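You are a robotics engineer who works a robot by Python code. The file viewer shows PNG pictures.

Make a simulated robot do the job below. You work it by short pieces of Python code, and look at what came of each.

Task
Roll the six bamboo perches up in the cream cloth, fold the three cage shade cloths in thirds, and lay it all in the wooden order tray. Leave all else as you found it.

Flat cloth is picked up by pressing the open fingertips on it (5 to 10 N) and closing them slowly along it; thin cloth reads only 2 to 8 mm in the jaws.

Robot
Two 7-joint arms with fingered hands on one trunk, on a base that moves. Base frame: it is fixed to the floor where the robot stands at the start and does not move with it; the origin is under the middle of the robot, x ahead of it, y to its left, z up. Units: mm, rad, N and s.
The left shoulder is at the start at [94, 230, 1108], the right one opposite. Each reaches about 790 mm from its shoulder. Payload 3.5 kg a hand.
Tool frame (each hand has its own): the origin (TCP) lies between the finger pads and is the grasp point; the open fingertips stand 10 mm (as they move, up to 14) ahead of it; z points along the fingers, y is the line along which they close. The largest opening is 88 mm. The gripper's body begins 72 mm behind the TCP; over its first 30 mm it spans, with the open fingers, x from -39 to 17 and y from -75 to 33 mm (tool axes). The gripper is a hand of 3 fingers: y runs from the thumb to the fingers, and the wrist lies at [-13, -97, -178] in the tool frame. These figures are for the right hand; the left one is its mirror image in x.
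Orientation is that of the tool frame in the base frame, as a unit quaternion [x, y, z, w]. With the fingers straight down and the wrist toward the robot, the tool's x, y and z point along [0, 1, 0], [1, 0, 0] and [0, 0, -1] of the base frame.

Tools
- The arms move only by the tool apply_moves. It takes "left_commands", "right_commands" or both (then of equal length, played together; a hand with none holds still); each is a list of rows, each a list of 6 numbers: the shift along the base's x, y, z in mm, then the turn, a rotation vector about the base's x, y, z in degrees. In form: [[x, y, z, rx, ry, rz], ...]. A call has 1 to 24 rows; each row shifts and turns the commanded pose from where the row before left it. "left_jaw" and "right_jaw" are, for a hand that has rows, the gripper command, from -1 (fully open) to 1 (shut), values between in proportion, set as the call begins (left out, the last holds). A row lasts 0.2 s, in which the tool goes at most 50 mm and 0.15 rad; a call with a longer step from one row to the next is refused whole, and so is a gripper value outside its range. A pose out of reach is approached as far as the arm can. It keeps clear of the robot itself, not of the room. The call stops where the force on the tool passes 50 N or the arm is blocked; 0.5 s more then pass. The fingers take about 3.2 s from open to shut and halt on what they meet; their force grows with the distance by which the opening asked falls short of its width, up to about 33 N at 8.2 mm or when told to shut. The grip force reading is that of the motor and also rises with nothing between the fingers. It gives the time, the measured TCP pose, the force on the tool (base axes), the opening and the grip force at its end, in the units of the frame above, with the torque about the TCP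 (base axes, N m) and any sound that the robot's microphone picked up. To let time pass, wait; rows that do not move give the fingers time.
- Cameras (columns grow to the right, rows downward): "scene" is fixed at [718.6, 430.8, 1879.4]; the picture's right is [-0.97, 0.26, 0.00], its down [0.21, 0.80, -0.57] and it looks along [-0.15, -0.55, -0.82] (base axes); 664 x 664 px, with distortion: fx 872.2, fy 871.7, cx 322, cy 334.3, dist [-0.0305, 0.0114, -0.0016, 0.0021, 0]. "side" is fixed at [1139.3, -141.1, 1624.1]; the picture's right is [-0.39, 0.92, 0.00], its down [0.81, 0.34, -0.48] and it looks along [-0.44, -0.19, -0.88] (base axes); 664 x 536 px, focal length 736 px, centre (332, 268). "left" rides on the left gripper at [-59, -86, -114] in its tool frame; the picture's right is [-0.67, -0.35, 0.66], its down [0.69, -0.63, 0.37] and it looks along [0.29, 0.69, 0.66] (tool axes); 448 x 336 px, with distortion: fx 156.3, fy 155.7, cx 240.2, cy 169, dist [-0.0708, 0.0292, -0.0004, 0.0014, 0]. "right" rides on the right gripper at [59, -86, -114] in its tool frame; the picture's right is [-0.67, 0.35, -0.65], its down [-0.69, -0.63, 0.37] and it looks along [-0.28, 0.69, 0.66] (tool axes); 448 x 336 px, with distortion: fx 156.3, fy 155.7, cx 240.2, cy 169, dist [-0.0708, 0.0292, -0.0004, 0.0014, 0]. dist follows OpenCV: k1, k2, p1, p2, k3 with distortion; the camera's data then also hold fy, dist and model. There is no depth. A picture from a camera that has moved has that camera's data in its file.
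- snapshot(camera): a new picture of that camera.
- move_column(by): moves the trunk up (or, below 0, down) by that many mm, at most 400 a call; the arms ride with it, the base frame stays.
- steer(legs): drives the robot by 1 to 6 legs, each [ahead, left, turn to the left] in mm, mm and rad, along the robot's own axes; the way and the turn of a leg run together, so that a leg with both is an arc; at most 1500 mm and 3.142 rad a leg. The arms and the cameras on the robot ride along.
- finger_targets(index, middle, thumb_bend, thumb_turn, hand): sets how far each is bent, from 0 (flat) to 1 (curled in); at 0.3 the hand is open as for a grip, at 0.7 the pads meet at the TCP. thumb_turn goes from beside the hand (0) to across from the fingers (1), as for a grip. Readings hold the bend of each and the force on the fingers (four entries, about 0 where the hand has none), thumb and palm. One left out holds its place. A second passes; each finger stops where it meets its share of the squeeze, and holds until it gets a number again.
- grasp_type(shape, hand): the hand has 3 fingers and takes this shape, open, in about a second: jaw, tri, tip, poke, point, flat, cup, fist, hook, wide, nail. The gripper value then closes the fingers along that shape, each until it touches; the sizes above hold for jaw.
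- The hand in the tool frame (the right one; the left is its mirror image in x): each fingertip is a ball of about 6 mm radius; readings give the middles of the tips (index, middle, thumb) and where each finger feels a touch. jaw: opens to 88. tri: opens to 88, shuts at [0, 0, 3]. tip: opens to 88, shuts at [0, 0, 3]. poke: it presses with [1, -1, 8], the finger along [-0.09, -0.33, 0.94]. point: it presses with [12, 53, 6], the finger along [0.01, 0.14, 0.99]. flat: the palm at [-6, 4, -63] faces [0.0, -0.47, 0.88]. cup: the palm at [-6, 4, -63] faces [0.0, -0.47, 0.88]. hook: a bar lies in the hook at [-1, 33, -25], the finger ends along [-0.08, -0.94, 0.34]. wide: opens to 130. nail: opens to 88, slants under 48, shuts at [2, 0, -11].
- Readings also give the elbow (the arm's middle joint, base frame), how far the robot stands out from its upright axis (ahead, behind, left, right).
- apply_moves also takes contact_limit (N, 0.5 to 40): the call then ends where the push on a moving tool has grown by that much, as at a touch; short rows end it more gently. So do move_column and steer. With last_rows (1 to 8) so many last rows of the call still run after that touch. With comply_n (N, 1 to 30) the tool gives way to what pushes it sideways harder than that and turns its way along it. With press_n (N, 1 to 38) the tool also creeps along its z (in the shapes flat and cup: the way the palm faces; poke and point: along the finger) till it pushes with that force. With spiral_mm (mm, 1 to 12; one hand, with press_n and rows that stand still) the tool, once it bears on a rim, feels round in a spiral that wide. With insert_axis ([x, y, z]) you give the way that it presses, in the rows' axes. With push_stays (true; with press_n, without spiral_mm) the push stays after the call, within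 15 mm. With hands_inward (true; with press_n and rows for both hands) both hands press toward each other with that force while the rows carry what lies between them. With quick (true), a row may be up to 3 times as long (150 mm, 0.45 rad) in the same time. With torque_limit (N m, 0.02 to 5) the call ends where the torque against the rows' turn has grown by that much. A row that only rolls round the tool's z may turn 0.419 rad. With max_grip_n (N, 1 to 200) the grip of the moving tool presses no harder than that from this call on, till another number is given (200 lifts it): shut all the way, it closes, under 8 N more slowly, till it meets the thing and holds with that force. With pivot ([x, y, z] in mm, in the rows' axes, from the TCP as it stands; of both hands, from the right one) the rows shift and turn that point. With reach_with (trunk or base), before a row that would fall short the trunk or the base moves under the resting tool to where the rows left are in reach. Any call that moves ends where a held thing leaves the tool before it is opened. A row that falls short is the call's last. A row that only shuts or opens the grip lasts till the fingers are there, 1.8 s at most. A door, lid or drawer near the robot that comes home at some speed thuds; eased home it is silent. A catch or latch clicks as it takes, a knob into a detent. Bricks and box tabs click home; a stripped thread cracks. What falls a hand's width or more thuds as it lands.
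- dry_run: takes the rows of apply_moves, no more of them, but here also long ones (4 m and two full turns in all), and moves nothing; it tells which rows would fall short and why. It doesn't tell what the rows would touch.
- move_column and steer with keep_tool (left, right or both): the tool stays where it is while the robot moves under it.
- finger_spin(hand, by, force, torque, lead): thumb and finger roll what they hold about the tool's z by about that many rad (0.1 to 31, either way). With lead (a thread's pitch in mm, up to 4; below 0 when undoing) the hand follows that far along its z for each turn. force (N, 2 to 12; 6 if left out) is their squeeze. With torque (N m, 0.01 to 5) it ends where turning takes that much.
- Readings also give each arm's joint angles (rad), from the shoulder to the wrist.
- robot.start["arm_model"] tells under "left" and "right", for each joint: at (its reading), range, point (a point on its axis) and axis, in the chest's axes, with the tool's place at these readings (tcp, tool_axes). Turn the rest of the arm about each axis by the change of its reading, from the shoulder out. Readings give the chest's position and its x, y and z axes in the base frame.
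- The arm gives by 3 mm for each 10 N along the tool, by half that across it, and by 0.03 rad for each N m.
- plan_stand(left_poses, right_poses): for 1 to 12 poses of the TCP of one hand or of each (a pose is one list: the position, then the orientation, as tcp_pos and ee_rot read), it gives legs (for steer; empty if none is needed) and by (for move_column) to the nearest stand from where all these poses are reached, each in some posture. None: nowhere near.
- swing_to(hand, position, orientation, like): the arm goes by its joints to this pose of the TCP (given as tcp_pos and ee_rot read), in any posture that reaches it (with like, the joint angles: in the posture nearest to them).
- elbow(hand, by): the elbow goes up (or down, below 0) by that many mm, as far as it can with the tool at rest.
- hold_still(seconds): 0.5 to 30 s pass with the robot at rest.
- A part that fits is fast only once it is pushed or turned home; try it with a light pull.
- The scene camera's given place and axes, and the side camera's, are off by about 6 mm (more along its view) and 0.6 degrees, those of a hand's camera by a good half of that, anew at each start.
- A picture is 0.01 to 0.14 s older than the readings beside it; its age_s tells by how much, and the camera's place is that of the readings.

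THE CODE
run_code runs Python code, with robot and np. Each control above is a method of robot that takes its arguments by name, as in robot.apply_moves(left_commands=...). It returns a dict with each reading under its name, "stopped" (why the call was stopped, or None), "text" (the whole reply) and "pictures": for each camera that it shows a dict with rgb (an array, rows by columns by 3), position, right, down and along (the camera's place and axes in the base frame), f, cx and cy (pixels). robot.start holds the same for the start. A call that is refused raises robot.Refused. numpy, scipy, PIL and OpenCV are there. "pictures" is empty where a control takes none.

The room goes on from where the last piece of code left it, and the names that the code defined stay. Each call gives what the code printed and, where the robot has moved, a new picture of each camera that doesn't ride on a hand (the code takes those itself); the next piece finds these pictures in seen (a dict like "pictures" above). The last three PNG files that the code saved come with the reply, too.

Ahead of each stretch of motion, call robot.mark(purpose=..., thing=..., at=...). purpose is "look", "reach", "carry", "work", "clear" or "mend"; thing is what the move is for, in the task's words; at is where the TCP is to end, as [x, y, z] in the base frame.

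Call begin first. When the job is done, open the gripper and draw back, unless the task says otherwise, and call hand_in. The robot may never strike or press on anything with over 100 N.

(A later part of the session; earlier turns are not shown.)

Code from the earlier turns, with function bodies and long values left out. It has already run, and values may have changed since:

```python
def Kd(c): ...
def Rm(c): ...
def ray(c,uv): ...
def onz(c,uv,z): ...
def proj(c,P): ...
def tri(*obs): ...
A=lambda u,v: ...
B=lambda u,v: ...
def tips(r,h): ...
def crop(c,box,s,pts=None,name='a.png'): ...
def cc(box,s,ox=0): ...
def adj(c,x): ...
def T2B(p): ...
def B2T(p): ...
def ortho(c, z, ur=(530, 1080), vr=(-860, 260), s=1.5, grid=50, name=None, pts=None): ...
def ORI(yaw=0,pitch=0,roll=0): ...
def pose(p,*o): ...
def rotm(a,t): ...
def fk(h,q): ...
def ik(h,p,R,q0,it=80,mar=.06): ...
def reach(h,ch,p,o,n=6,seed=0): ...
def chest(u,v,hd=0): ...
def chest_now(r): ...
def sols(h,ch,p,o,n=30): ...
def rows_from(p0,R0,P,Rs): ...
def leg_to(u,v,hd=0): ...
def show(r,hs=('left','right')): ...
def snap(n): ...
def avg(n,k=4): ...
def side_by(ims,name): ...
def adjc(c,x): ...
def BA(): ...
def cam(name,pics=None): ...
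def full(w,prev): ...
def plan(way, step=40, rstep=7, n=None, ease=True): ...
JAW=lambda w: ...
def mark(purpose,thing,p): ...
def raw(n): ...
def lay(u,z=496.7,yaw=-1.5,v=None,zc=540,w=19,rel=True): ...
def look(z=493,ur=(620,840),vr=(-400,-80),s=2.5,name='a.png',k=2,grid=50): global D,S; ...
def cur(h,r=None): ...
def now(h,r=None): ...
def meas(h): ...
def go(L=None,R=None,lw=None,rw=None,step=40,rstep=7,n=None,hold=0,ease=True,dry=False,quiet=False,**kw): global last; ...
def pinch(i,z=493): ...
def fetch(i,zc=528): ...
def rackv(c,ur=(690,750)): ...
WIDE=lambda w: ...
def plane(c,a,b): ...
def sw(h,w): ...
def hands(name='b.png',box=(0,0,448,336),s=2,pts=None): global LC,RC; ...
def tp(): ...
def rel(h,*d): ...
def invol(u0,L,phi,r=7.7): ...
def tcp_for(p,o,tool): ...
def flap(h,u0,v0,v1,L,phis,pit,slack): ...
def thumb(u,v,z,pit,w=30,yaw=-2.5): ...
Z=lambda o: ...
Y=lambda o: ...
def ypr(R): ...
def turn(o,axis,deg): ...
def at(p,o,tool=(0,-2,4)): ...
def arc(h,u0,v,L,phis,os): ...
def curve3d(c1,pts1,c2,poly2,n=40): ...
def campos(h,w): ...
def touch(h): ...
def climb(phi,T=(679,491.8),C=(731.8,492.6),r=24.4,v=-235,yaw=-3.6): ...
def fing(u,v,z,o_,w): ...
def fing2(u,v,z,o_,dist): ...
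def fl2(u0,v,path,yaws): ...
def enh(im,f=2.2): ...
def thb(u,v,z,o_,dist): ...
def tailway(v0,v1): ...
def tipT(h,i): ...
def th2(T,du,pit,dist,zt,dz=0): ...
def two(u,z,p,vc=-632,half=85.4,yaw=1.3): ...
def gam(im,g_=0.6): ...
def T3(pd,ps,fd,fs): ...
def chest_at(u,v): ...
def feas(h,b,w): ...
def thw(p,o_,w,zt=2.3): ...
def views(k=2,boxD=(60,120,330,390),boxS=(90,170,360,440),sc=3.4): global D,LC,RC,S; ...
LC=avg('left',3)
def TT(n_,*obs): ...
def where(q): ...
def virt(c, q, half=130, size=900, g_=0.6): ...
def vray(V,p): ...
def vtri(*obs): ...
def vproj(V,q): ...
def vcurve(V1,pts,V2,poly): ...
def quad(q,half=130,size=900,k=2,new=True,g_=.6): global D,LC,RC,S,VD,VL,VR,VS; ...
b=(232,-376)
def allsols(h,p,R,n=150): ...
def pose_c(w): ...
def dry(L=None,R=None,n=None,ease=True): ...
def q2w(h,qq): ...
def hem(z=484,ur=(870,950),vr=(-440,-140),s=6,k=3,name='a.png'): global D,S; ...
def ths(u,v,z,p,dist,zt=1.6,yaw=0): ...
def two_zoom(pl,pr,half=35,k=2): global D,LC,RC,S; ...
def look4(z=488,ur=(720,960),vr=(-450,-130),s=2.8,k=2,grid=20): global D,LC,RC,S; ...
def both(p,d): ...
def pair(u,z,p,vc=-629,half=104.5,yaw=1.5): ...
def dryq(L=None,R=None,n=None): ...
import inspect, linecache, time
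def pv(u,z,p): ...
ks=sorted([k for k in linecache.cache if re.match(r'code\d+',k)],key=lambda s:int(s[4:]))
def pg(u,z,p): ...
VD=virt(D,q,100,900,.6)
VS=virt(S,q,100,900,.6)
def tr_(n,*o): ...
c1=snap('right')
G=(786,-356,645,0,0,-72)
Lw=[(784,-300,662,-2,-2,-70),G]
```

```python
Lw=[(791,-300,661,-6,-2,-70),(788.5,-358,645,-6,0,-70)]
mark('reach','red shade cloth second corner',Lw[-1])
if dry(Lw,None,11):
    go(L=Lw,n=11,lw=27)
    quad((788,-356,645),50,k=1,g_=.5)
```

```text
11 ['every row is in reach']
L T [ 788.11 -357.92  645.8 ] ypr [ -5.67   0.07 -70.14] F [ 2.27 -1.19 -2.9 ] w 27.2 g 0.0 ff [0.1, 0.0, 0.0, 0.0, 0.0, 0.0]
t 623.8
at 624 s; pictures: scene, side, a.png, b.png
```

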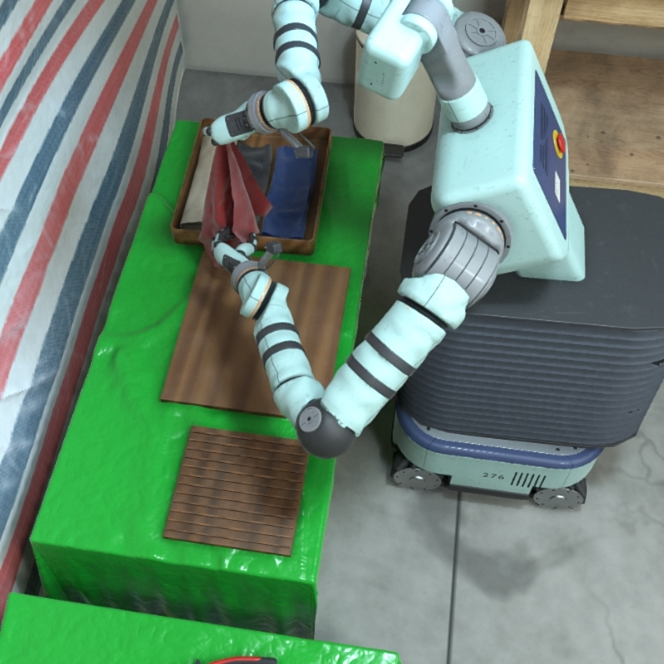

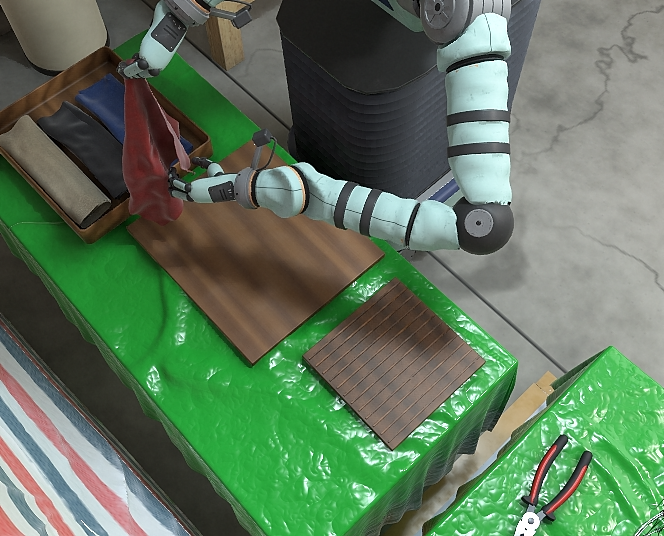

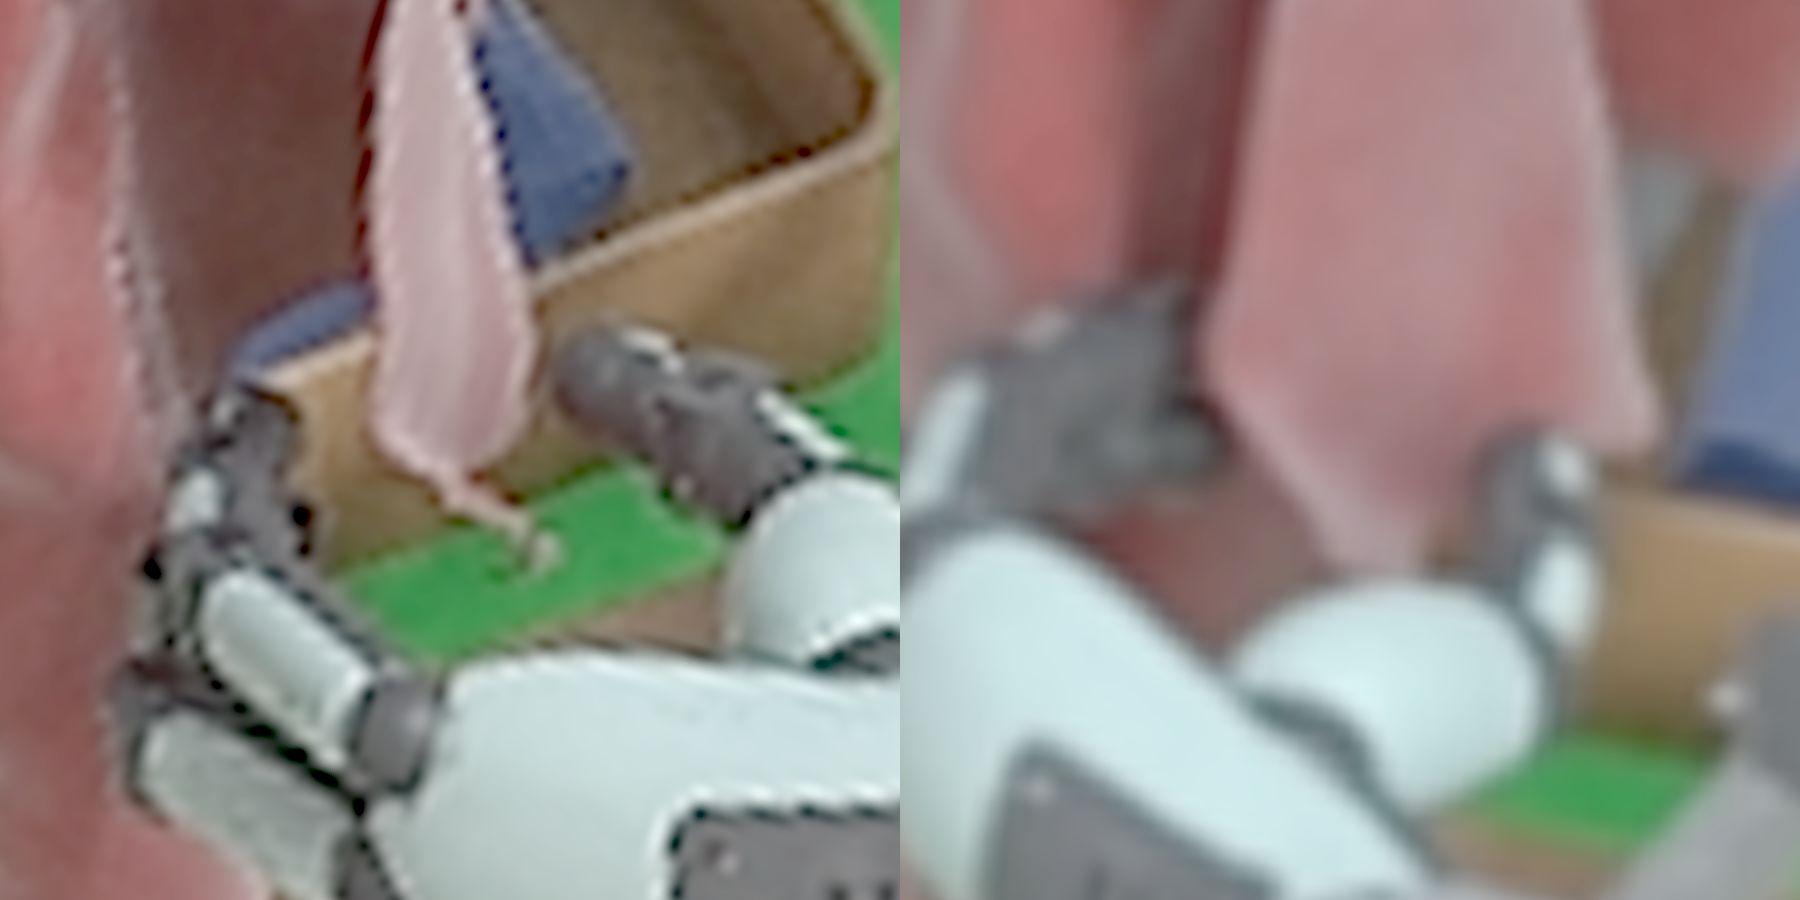

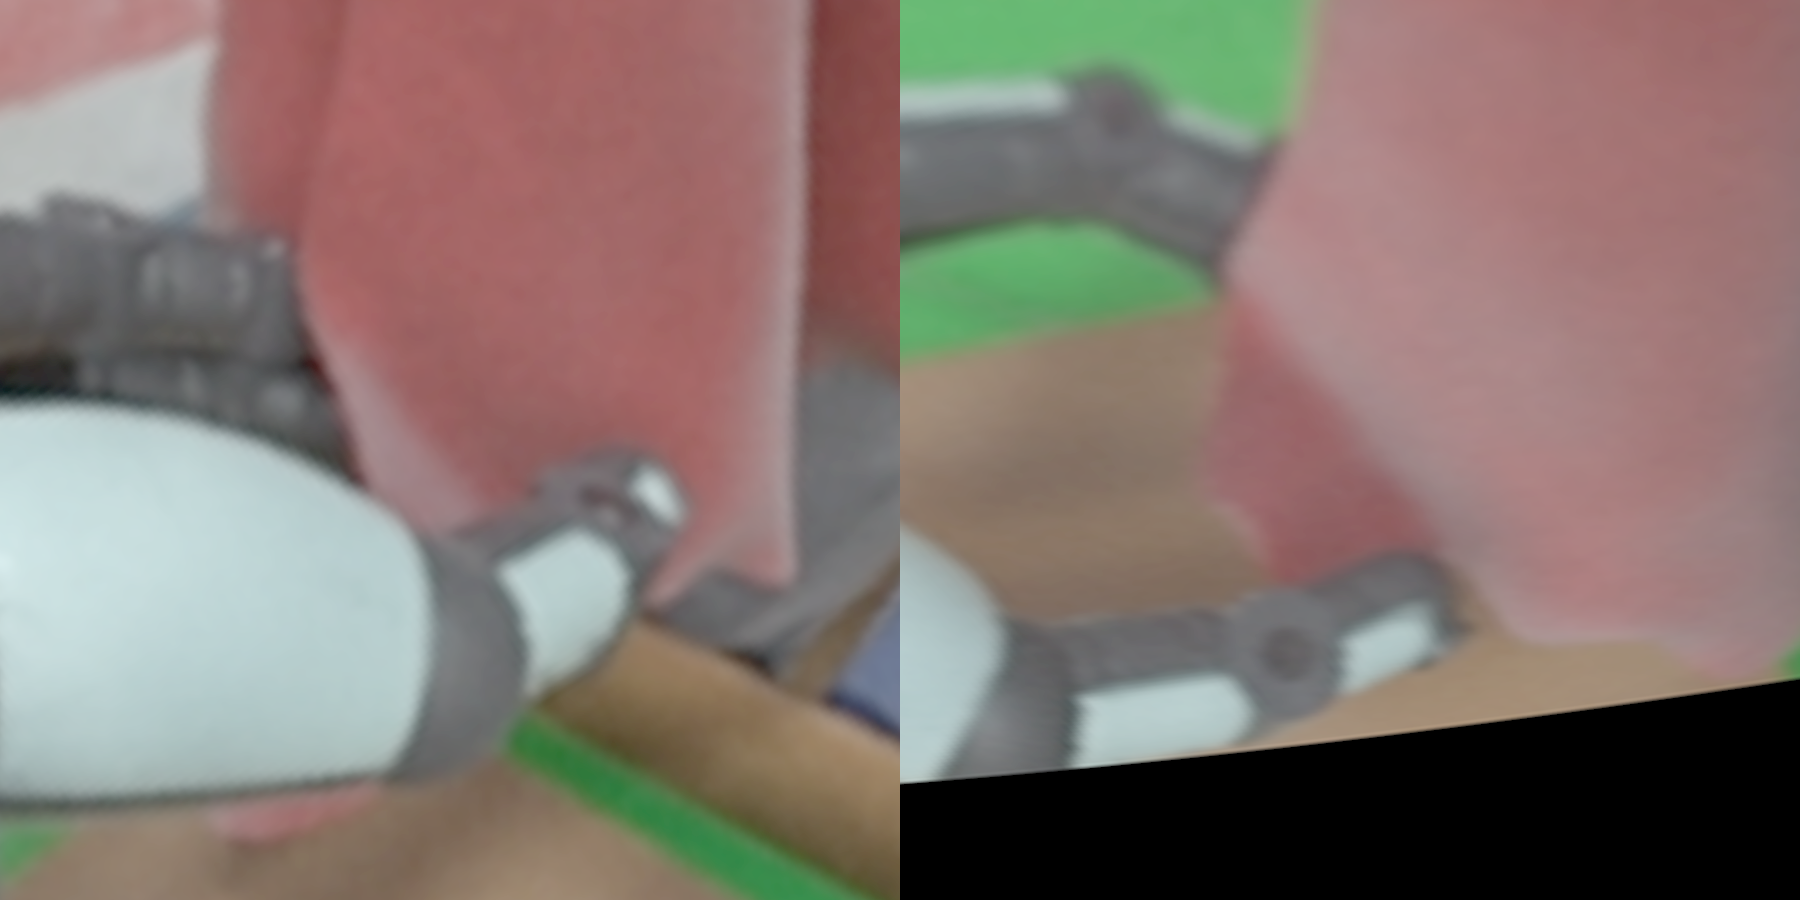

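```python
last=robot.apply_moves(left_commands=[[0]*6]*2,left_jaw=1,max_grip_n=8)
if last['left_grip_force']<6: last=robot.hold_still(seconds=0.5)
show(last)
Rw=[(835,-394,860,22,0,-42),(865,-398,832,10,0,-30),(900,-402,785,0,-6,-15)]
Lw=[(828,-292,674,-8,-4,-52),(868,-226,722,-6,-8,-25),(900,-183,785,0,-8,0)]
print([np.linalg.norm(np.subtract(a[:3],b_[:3])).round() for a,b_ in zip(Lw,Rw)])
mark('carry','red shade cloth',Lw[-1])
if last['left_grip_force']>6 and dry(Lw,Rw,22):
    go(L=Lw,R=Rw,n=22)
    print(last['right_joint angles'],last['left_joint angles'])
    time.sleep(1)
quad((895,-292,680),190,k=1,g_=.5)
```

```text
L T [ 788.16 -357.79  645.9 ] ypr [ -5.71  -0.15 -70.08] F [ 2.41 -1.02 -2.6 ] w 0.0 g 8.2 ff [0.0, 0.0, 0.0, 0.0, 0.1, 0.1]
R T [ 813.84 -389.34  864.  ] ypr [ 32.29   0.24 -48.13] F [-0.81 -0.14  1.4 ] w 0.0 g 7.9 ff [0.0, 0.1, 0.1, 0.0, 0.0, 0.0]
t 625.9
[np.float64(212.0), np.float64(204.0), np.float64(219.0)]
22 ['every row is in reach']
L T [ 900.33 -183.17  785.3 ] ypr [ 0.38 -8.05 -0.09] F [ 0.75 -0.22 -1.7 ] w 0.0 g 7.7 ff [0.0, 0.0, 0.0, 0.1, 0.0, 0.0]
R T [ 901.61 -400.65  784.  ] ypr [  0.41  -6.11 -15.04] F [-1.32 -1.23  1.  ] w 0.0 g 7.9 ff [0.1, 0.0, 0.1, 0.0, 0.0, 0.0]
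t 631.4
[2.087, 0.668, -1.279, 1.628, 1.583, -2.087, 1.974] [2.238, 1.377, -1.646, 2.007, 1.393, -1.283, 1.707]
at 633 s; pictures: scene, side, a.png, b.png
```

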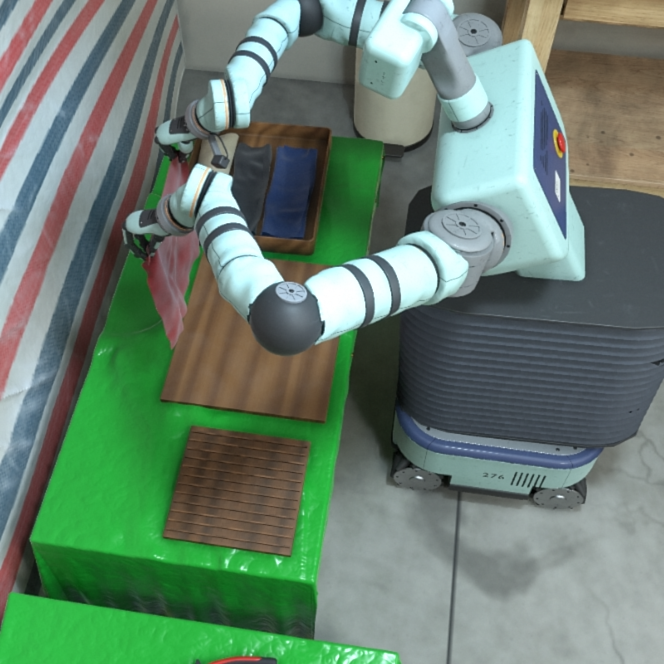

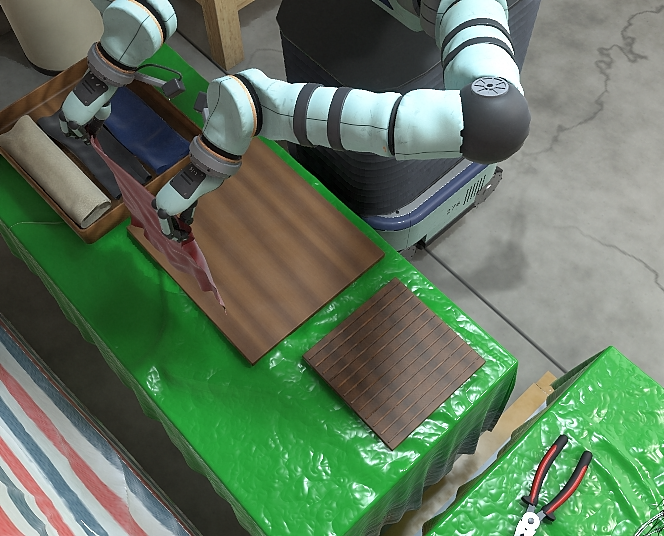

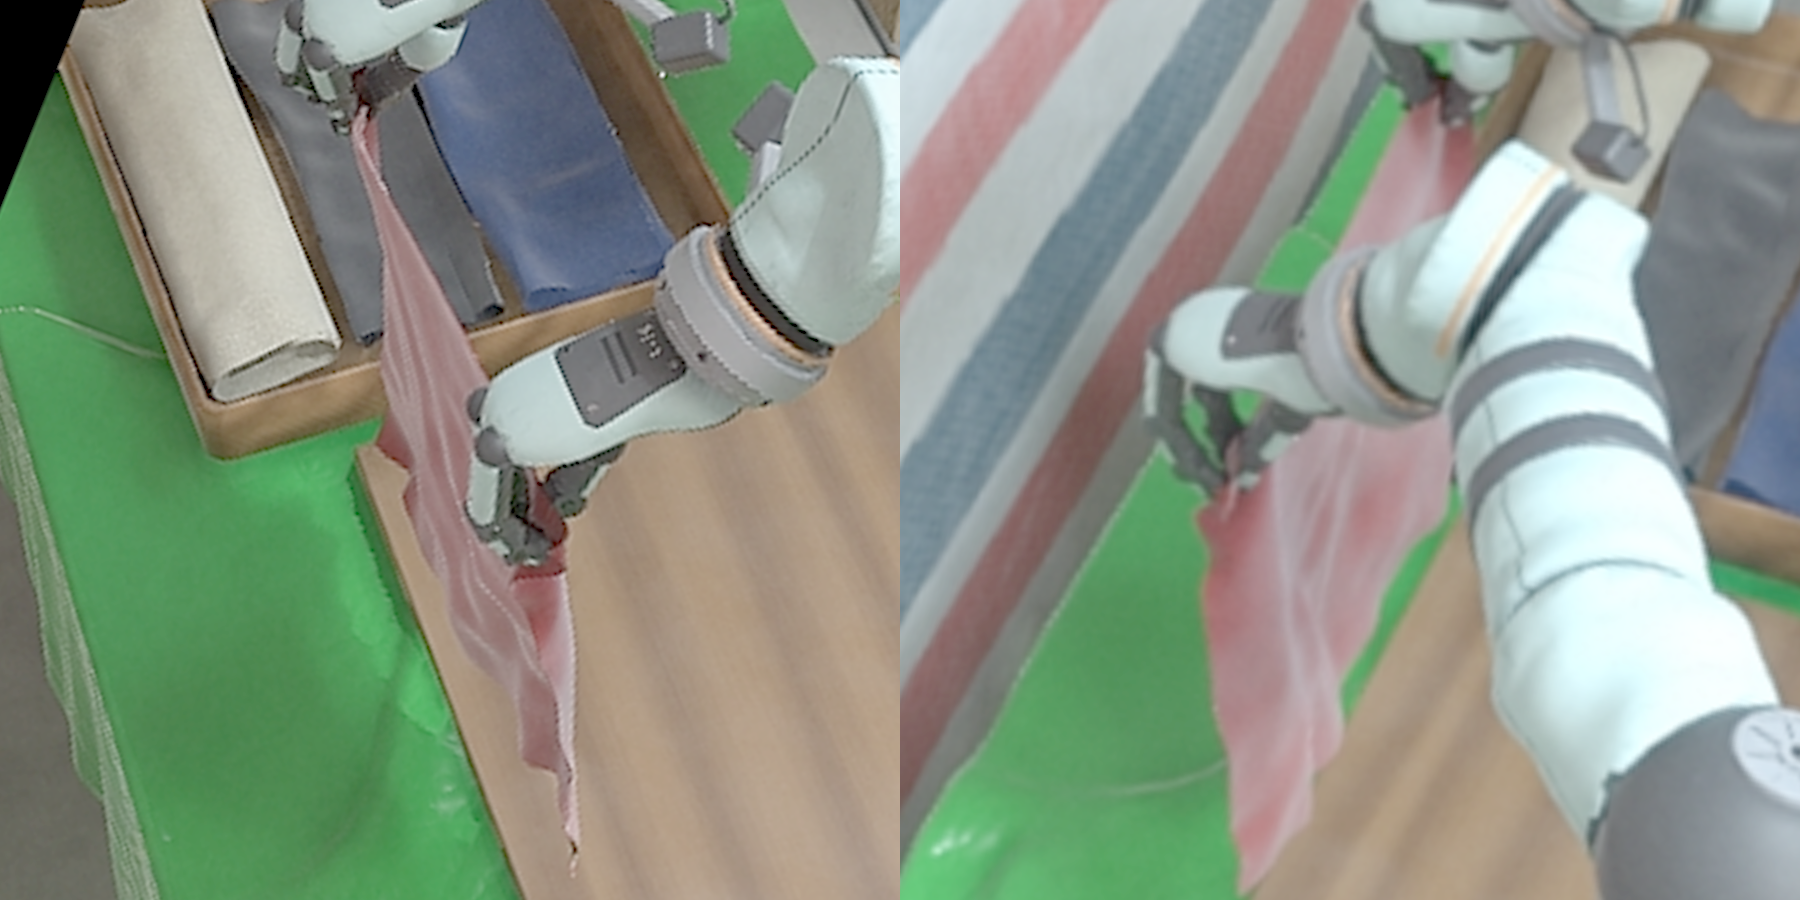

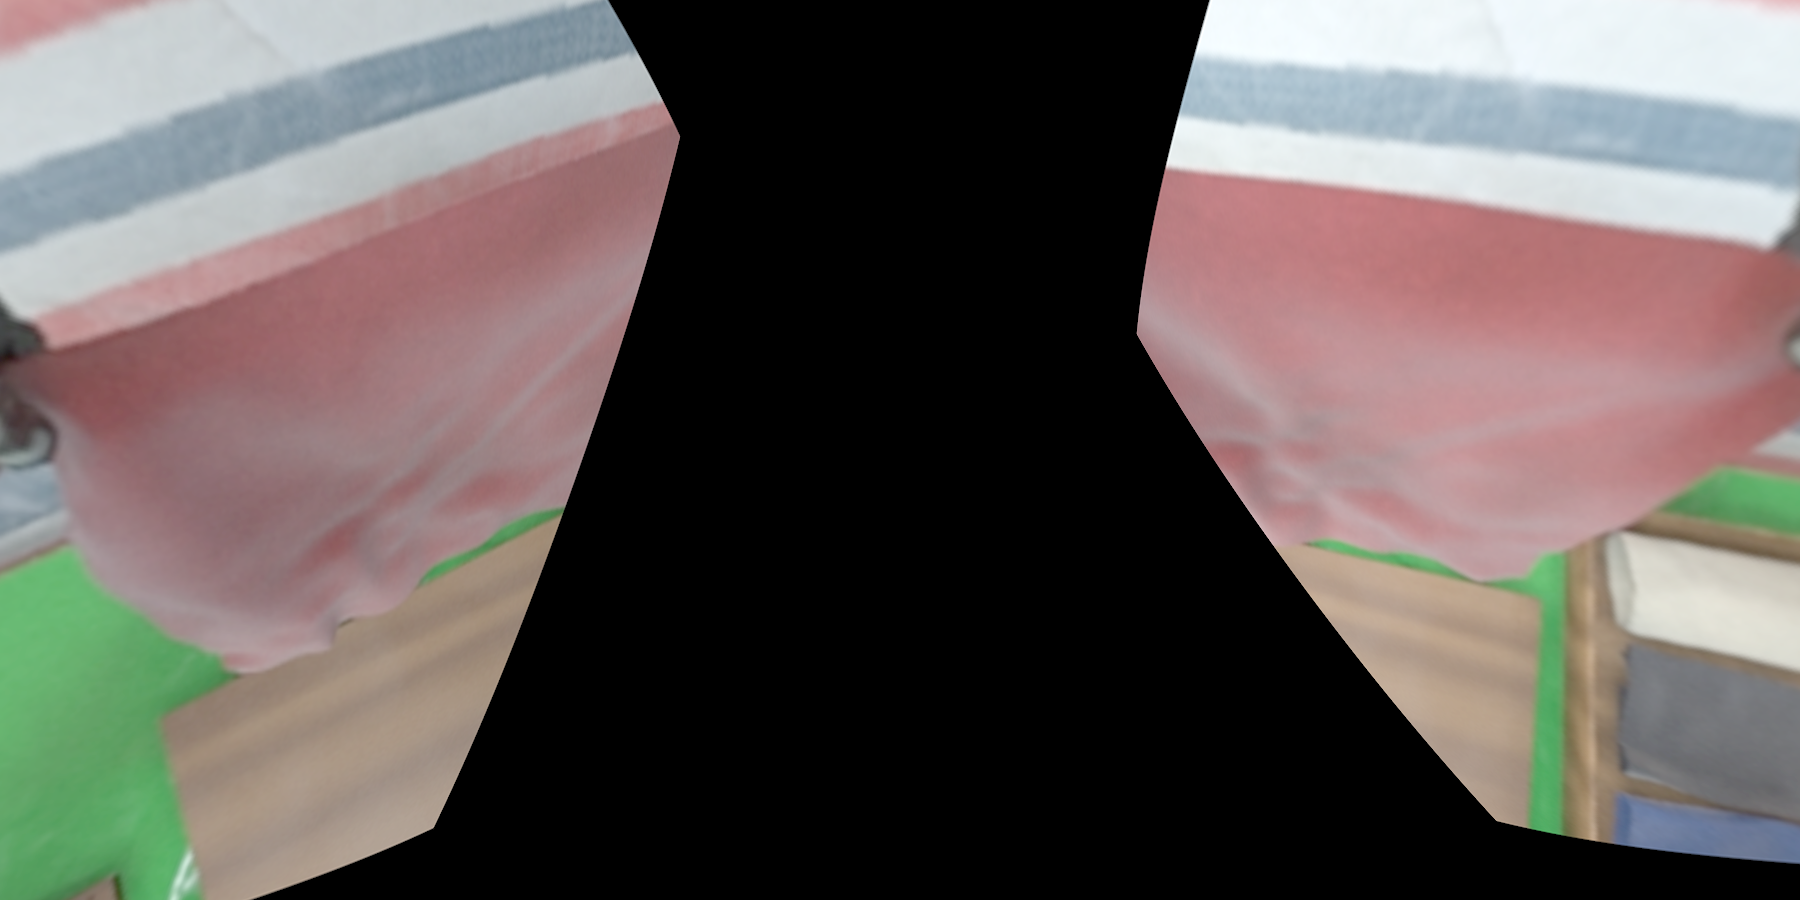

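```python
tr_('bl',(VD,(573,875)),(VS,(345,893)),(VL,(222,660)))
tr_('br',(VD,(377,440)),(VR,(628,577)))
print('top hem',vcurve(VL,[(100,342),(300,268),(500,192),(660,132)],VR,[(270,168),(450,185),(650,215),(880,250)]))
print('bottom',vcurve(VL,[(260,672),(325,650),(380,613),(420,583),(470,548),(550,510)],VD,[(573,875),(560,780),(525,760),(520,700),(460,640),(435,570),(405,500),(408,470),(377,440)]))
two_zoom((900,-183,780),(901,-401,780),45)
```

```text
bl [ 887.7 -146.9  554.3] [0.9, 5.9, 6.1] 400
br [ 897.  -408.7  533.4] [3.9, 3.9] 342
top hem [[ 983.3 -184.   715.7   32.1]
 [ 890.7 -254.1  802.3    5.8]
 [ 877.  -293.6  816.1    0.8]
 [ 881.9 -337.3  812.6    0.7]]
bottom [[ 882.8 -159.3  535.5    0. ]
 [ 875.5 -198.6  540.9    0.1]
 [ 879.7 -236.3  542.9    0.2]
 [ 886.4 -266.2  537.2    0.7]
 [ 892.5 -305.4  535.4    0.5]
 [ 892.3 -367.8  530.6    0.3]]
at 633 s; pictures: a.png, b.png
```

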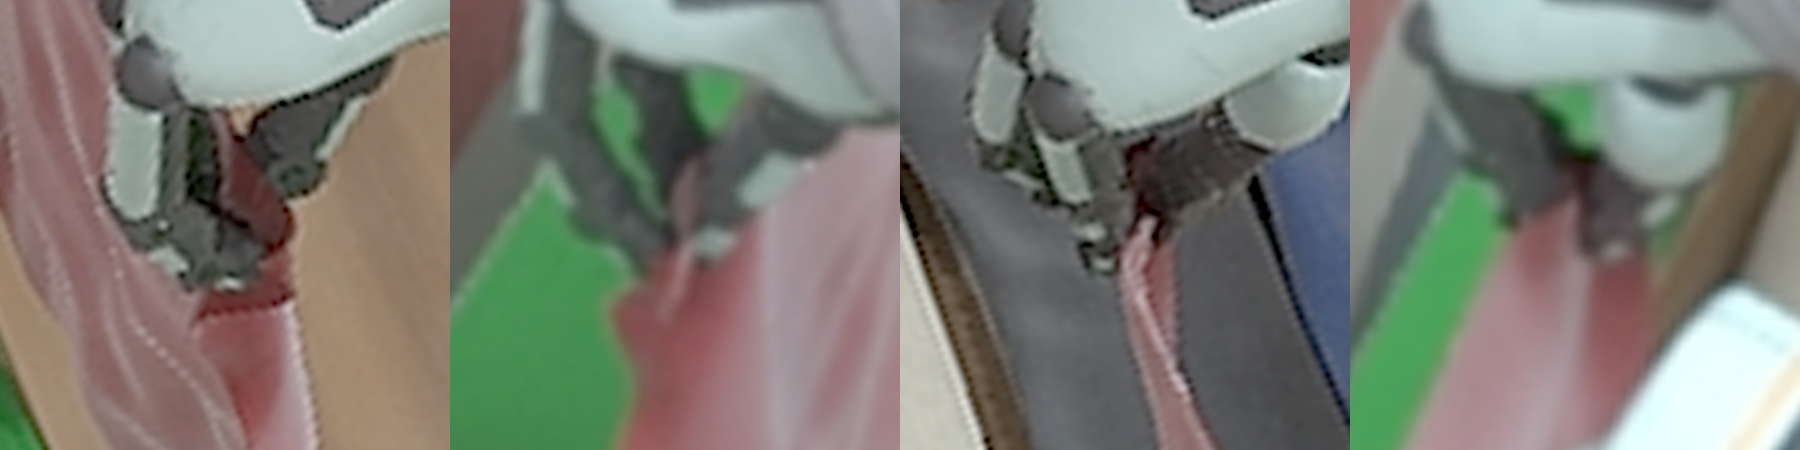

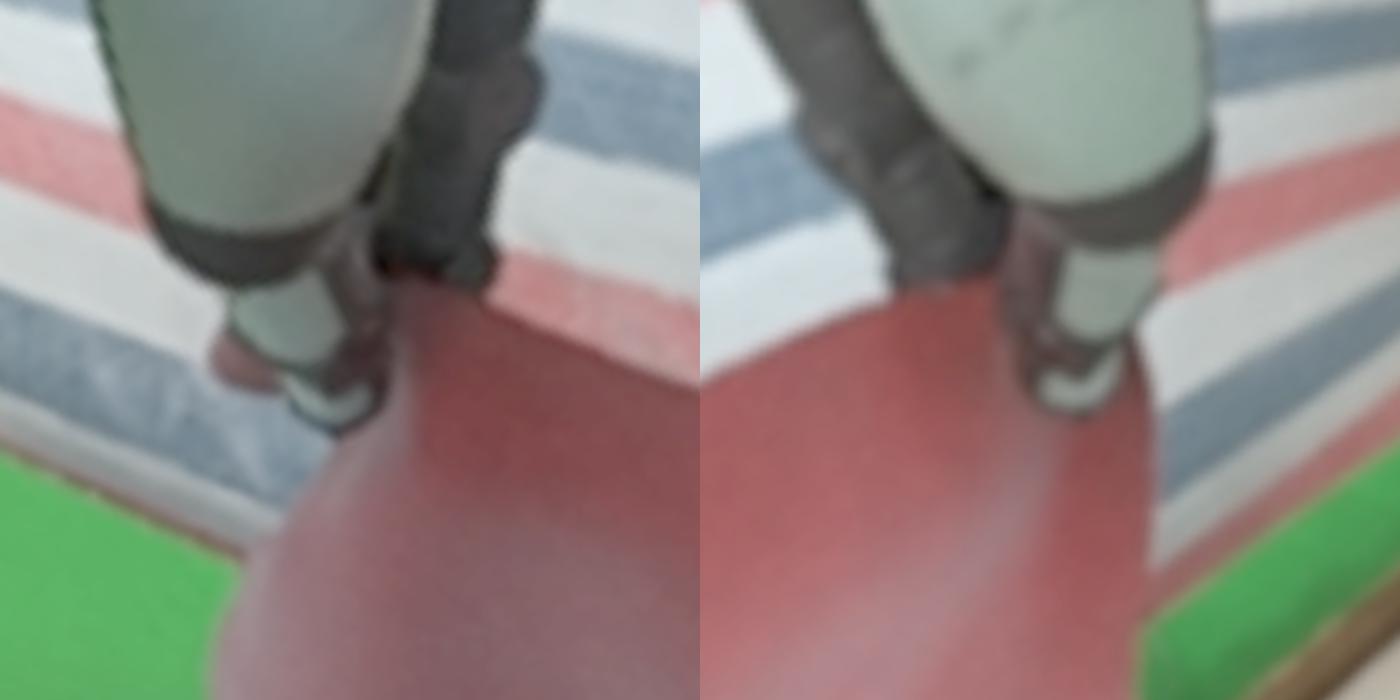

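```python
P=[(936,764),(946,729),(897,704),(853,683),(779,637),(732,597)]
pl=[-5,-4,-8,-10,-12,-7];rr=[-13,-11,-9,-8,-7,-6]
Lw=[(u,-183,z,0,a,1) for (u,z),a in zip(P,pl)]
Rw=[(u-1,-405,z+1,0,a,r) for (u,z),a,r in zip(P,pl,rr)]
mark('work','red shade cloth',Lw[-1])
ok=dry(Lw[:2],Rw[:2],9) and dry(Lw,Rw,24)
if ok:
    go(L=Lw[:2],R=Rw[:2],n=9,quiet=True)
    look(480,(860,1000),(-450,-120),4,name='c.png')
    if dry(Lw[2:],Rw[2:],17): go(L=Lw[2:],R=Rw[2:],n=17)
    print(last['right_joint angles'],last['left_joint angles'])
    look(486,(680,980),(-470,-110),2.5,name='b.png')
    hem(z=482)
```

```text
9 ['every row is in reach']
24 ['every row is in reach']
17 ['every row is in reach']
L T [ 731.69 -183.08  597.  ] ypr [ 0.31 -6.99  1.03] F [-0.07 -0.58 -0.9 ] w 0.0 g 7.5 ff [0.1, 0.1, 0.0, 0.0, 0.0, 0.0]
R T [ 732.98 -404.59  597.3 ] ypr [ 0.41 -7.23 -6.14] F [-3.55 -1.88 -0.5 ] w 0.0 g 7.9 ff [0.0, 0.0, 0.0, 0.0, 0.1, 0.1]
t 639.6
[1.677, 0.637, -1.511, 2.185, 1.293, -2.313, 2.697] [1.756, 1.326, -1.834, 2.499, 0.735, -1.63, 2.449]
at 641 s; pictures: scene, side, b.png, a.png
```

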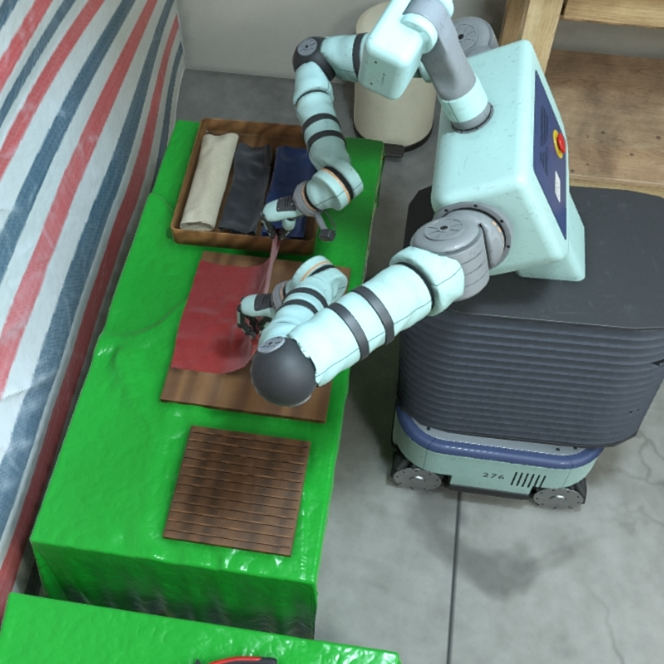

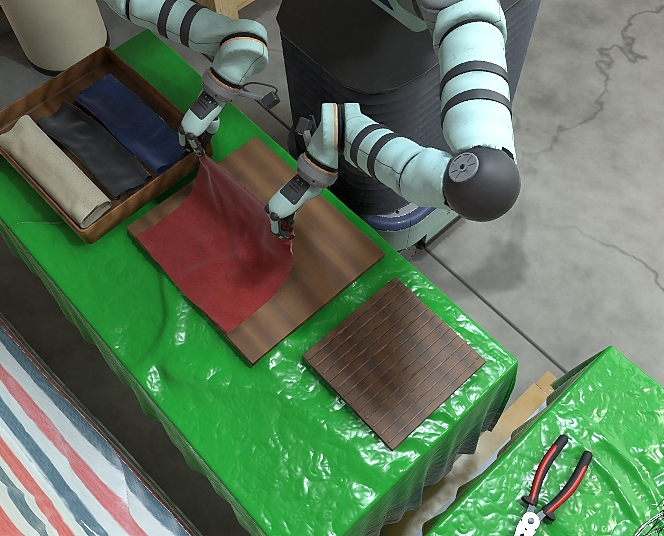

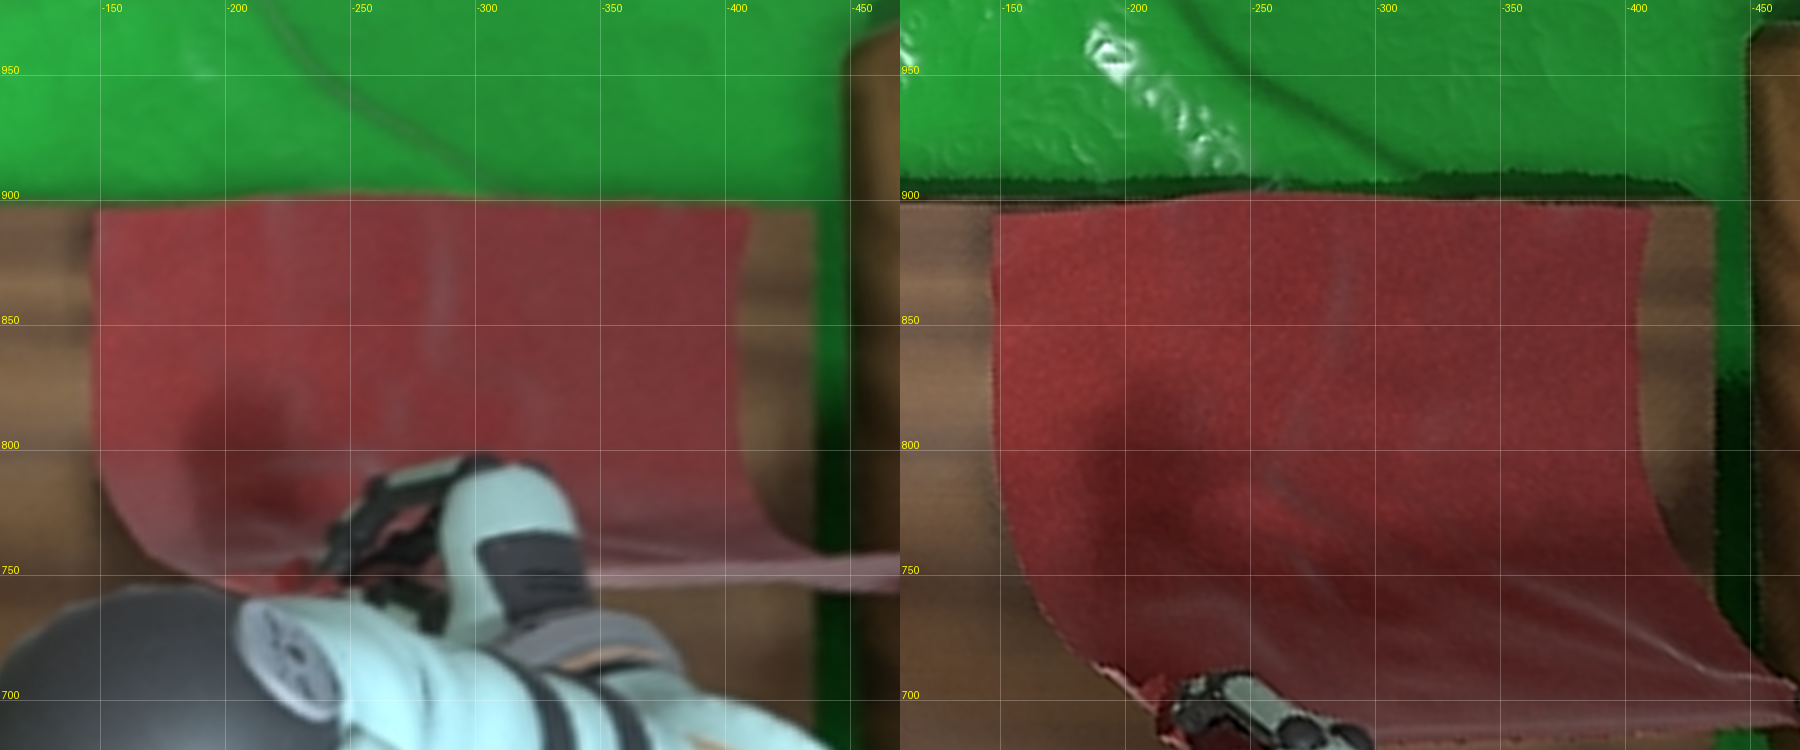

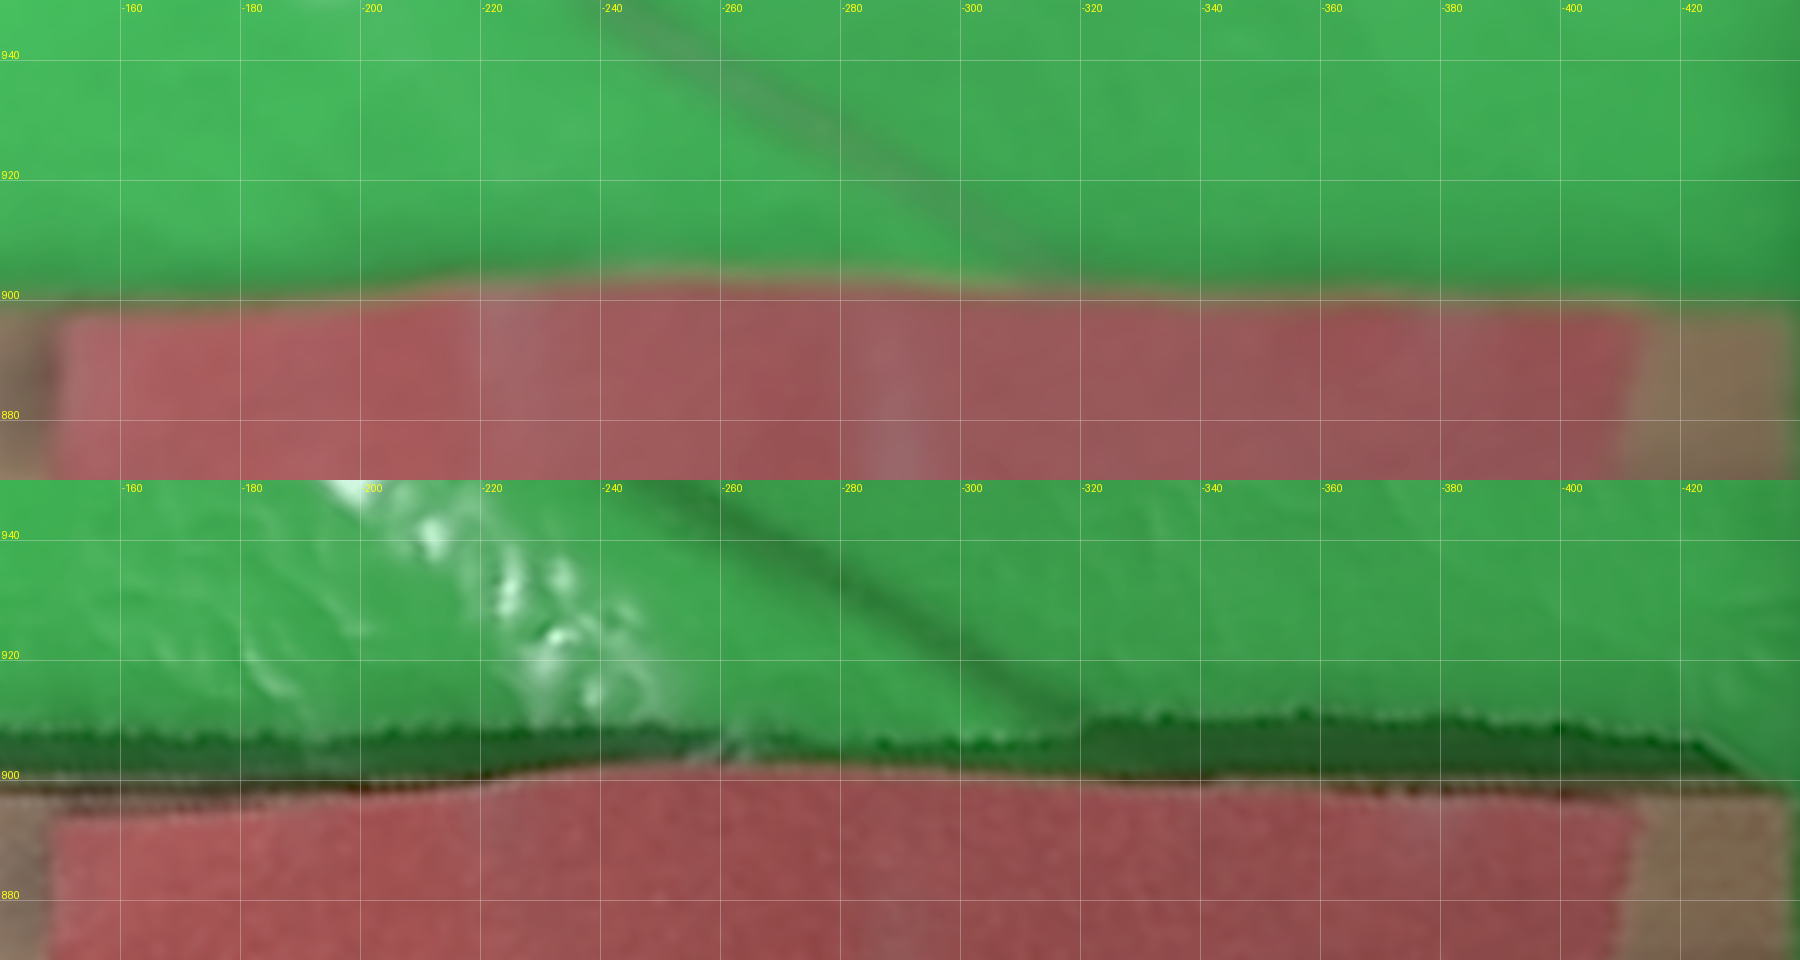

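```python
Lw=[(721,-180,576,0,-2,1),(717,-176,561,0,2,0),(727,-173,549,0,7,0),(759,-170,533,0,18,0),(789,-168,501,0,30,0)]
Rw=[(720,-402,577,0,-2,-5),(716,-398,562,0,2,-3),(726,-395,550,0,7,-2),(758,-392.5,534,0,18,0),(788,-391,501.5,0,30,0)]
mark('work','red shade cloth first fold',Lw[-1])
if dry(Lw,Rw,17):
    go(L=Lw,R=Rw,n=17)
    look4(z=488,ur=(690,930))
    hands('c.png')
```

```text
17 ['every row is in reach']
L T [ 788.56 -168.38  500.9 ] ypr [ 0.1  29.86 -0.1 ] F [ 0.19 -0.68 -0.2 ] w 0.0 g 8.6 ff [0.0, 0.1, 0.0, 0.1, 0.1, 0.1]
R T [ 789.16 -389.54  500.4 ] ypr [ 0.37 29.61 -0.06] F [-2.61 -2.78  0.4 ] w 0.0 g 8.3 ff [0.0, 0.0, 0.0, 0.0, 0.0, 0.0]
t 645.1
at 645 s; pictures: scene, side, a.png, b.png, c.png
```

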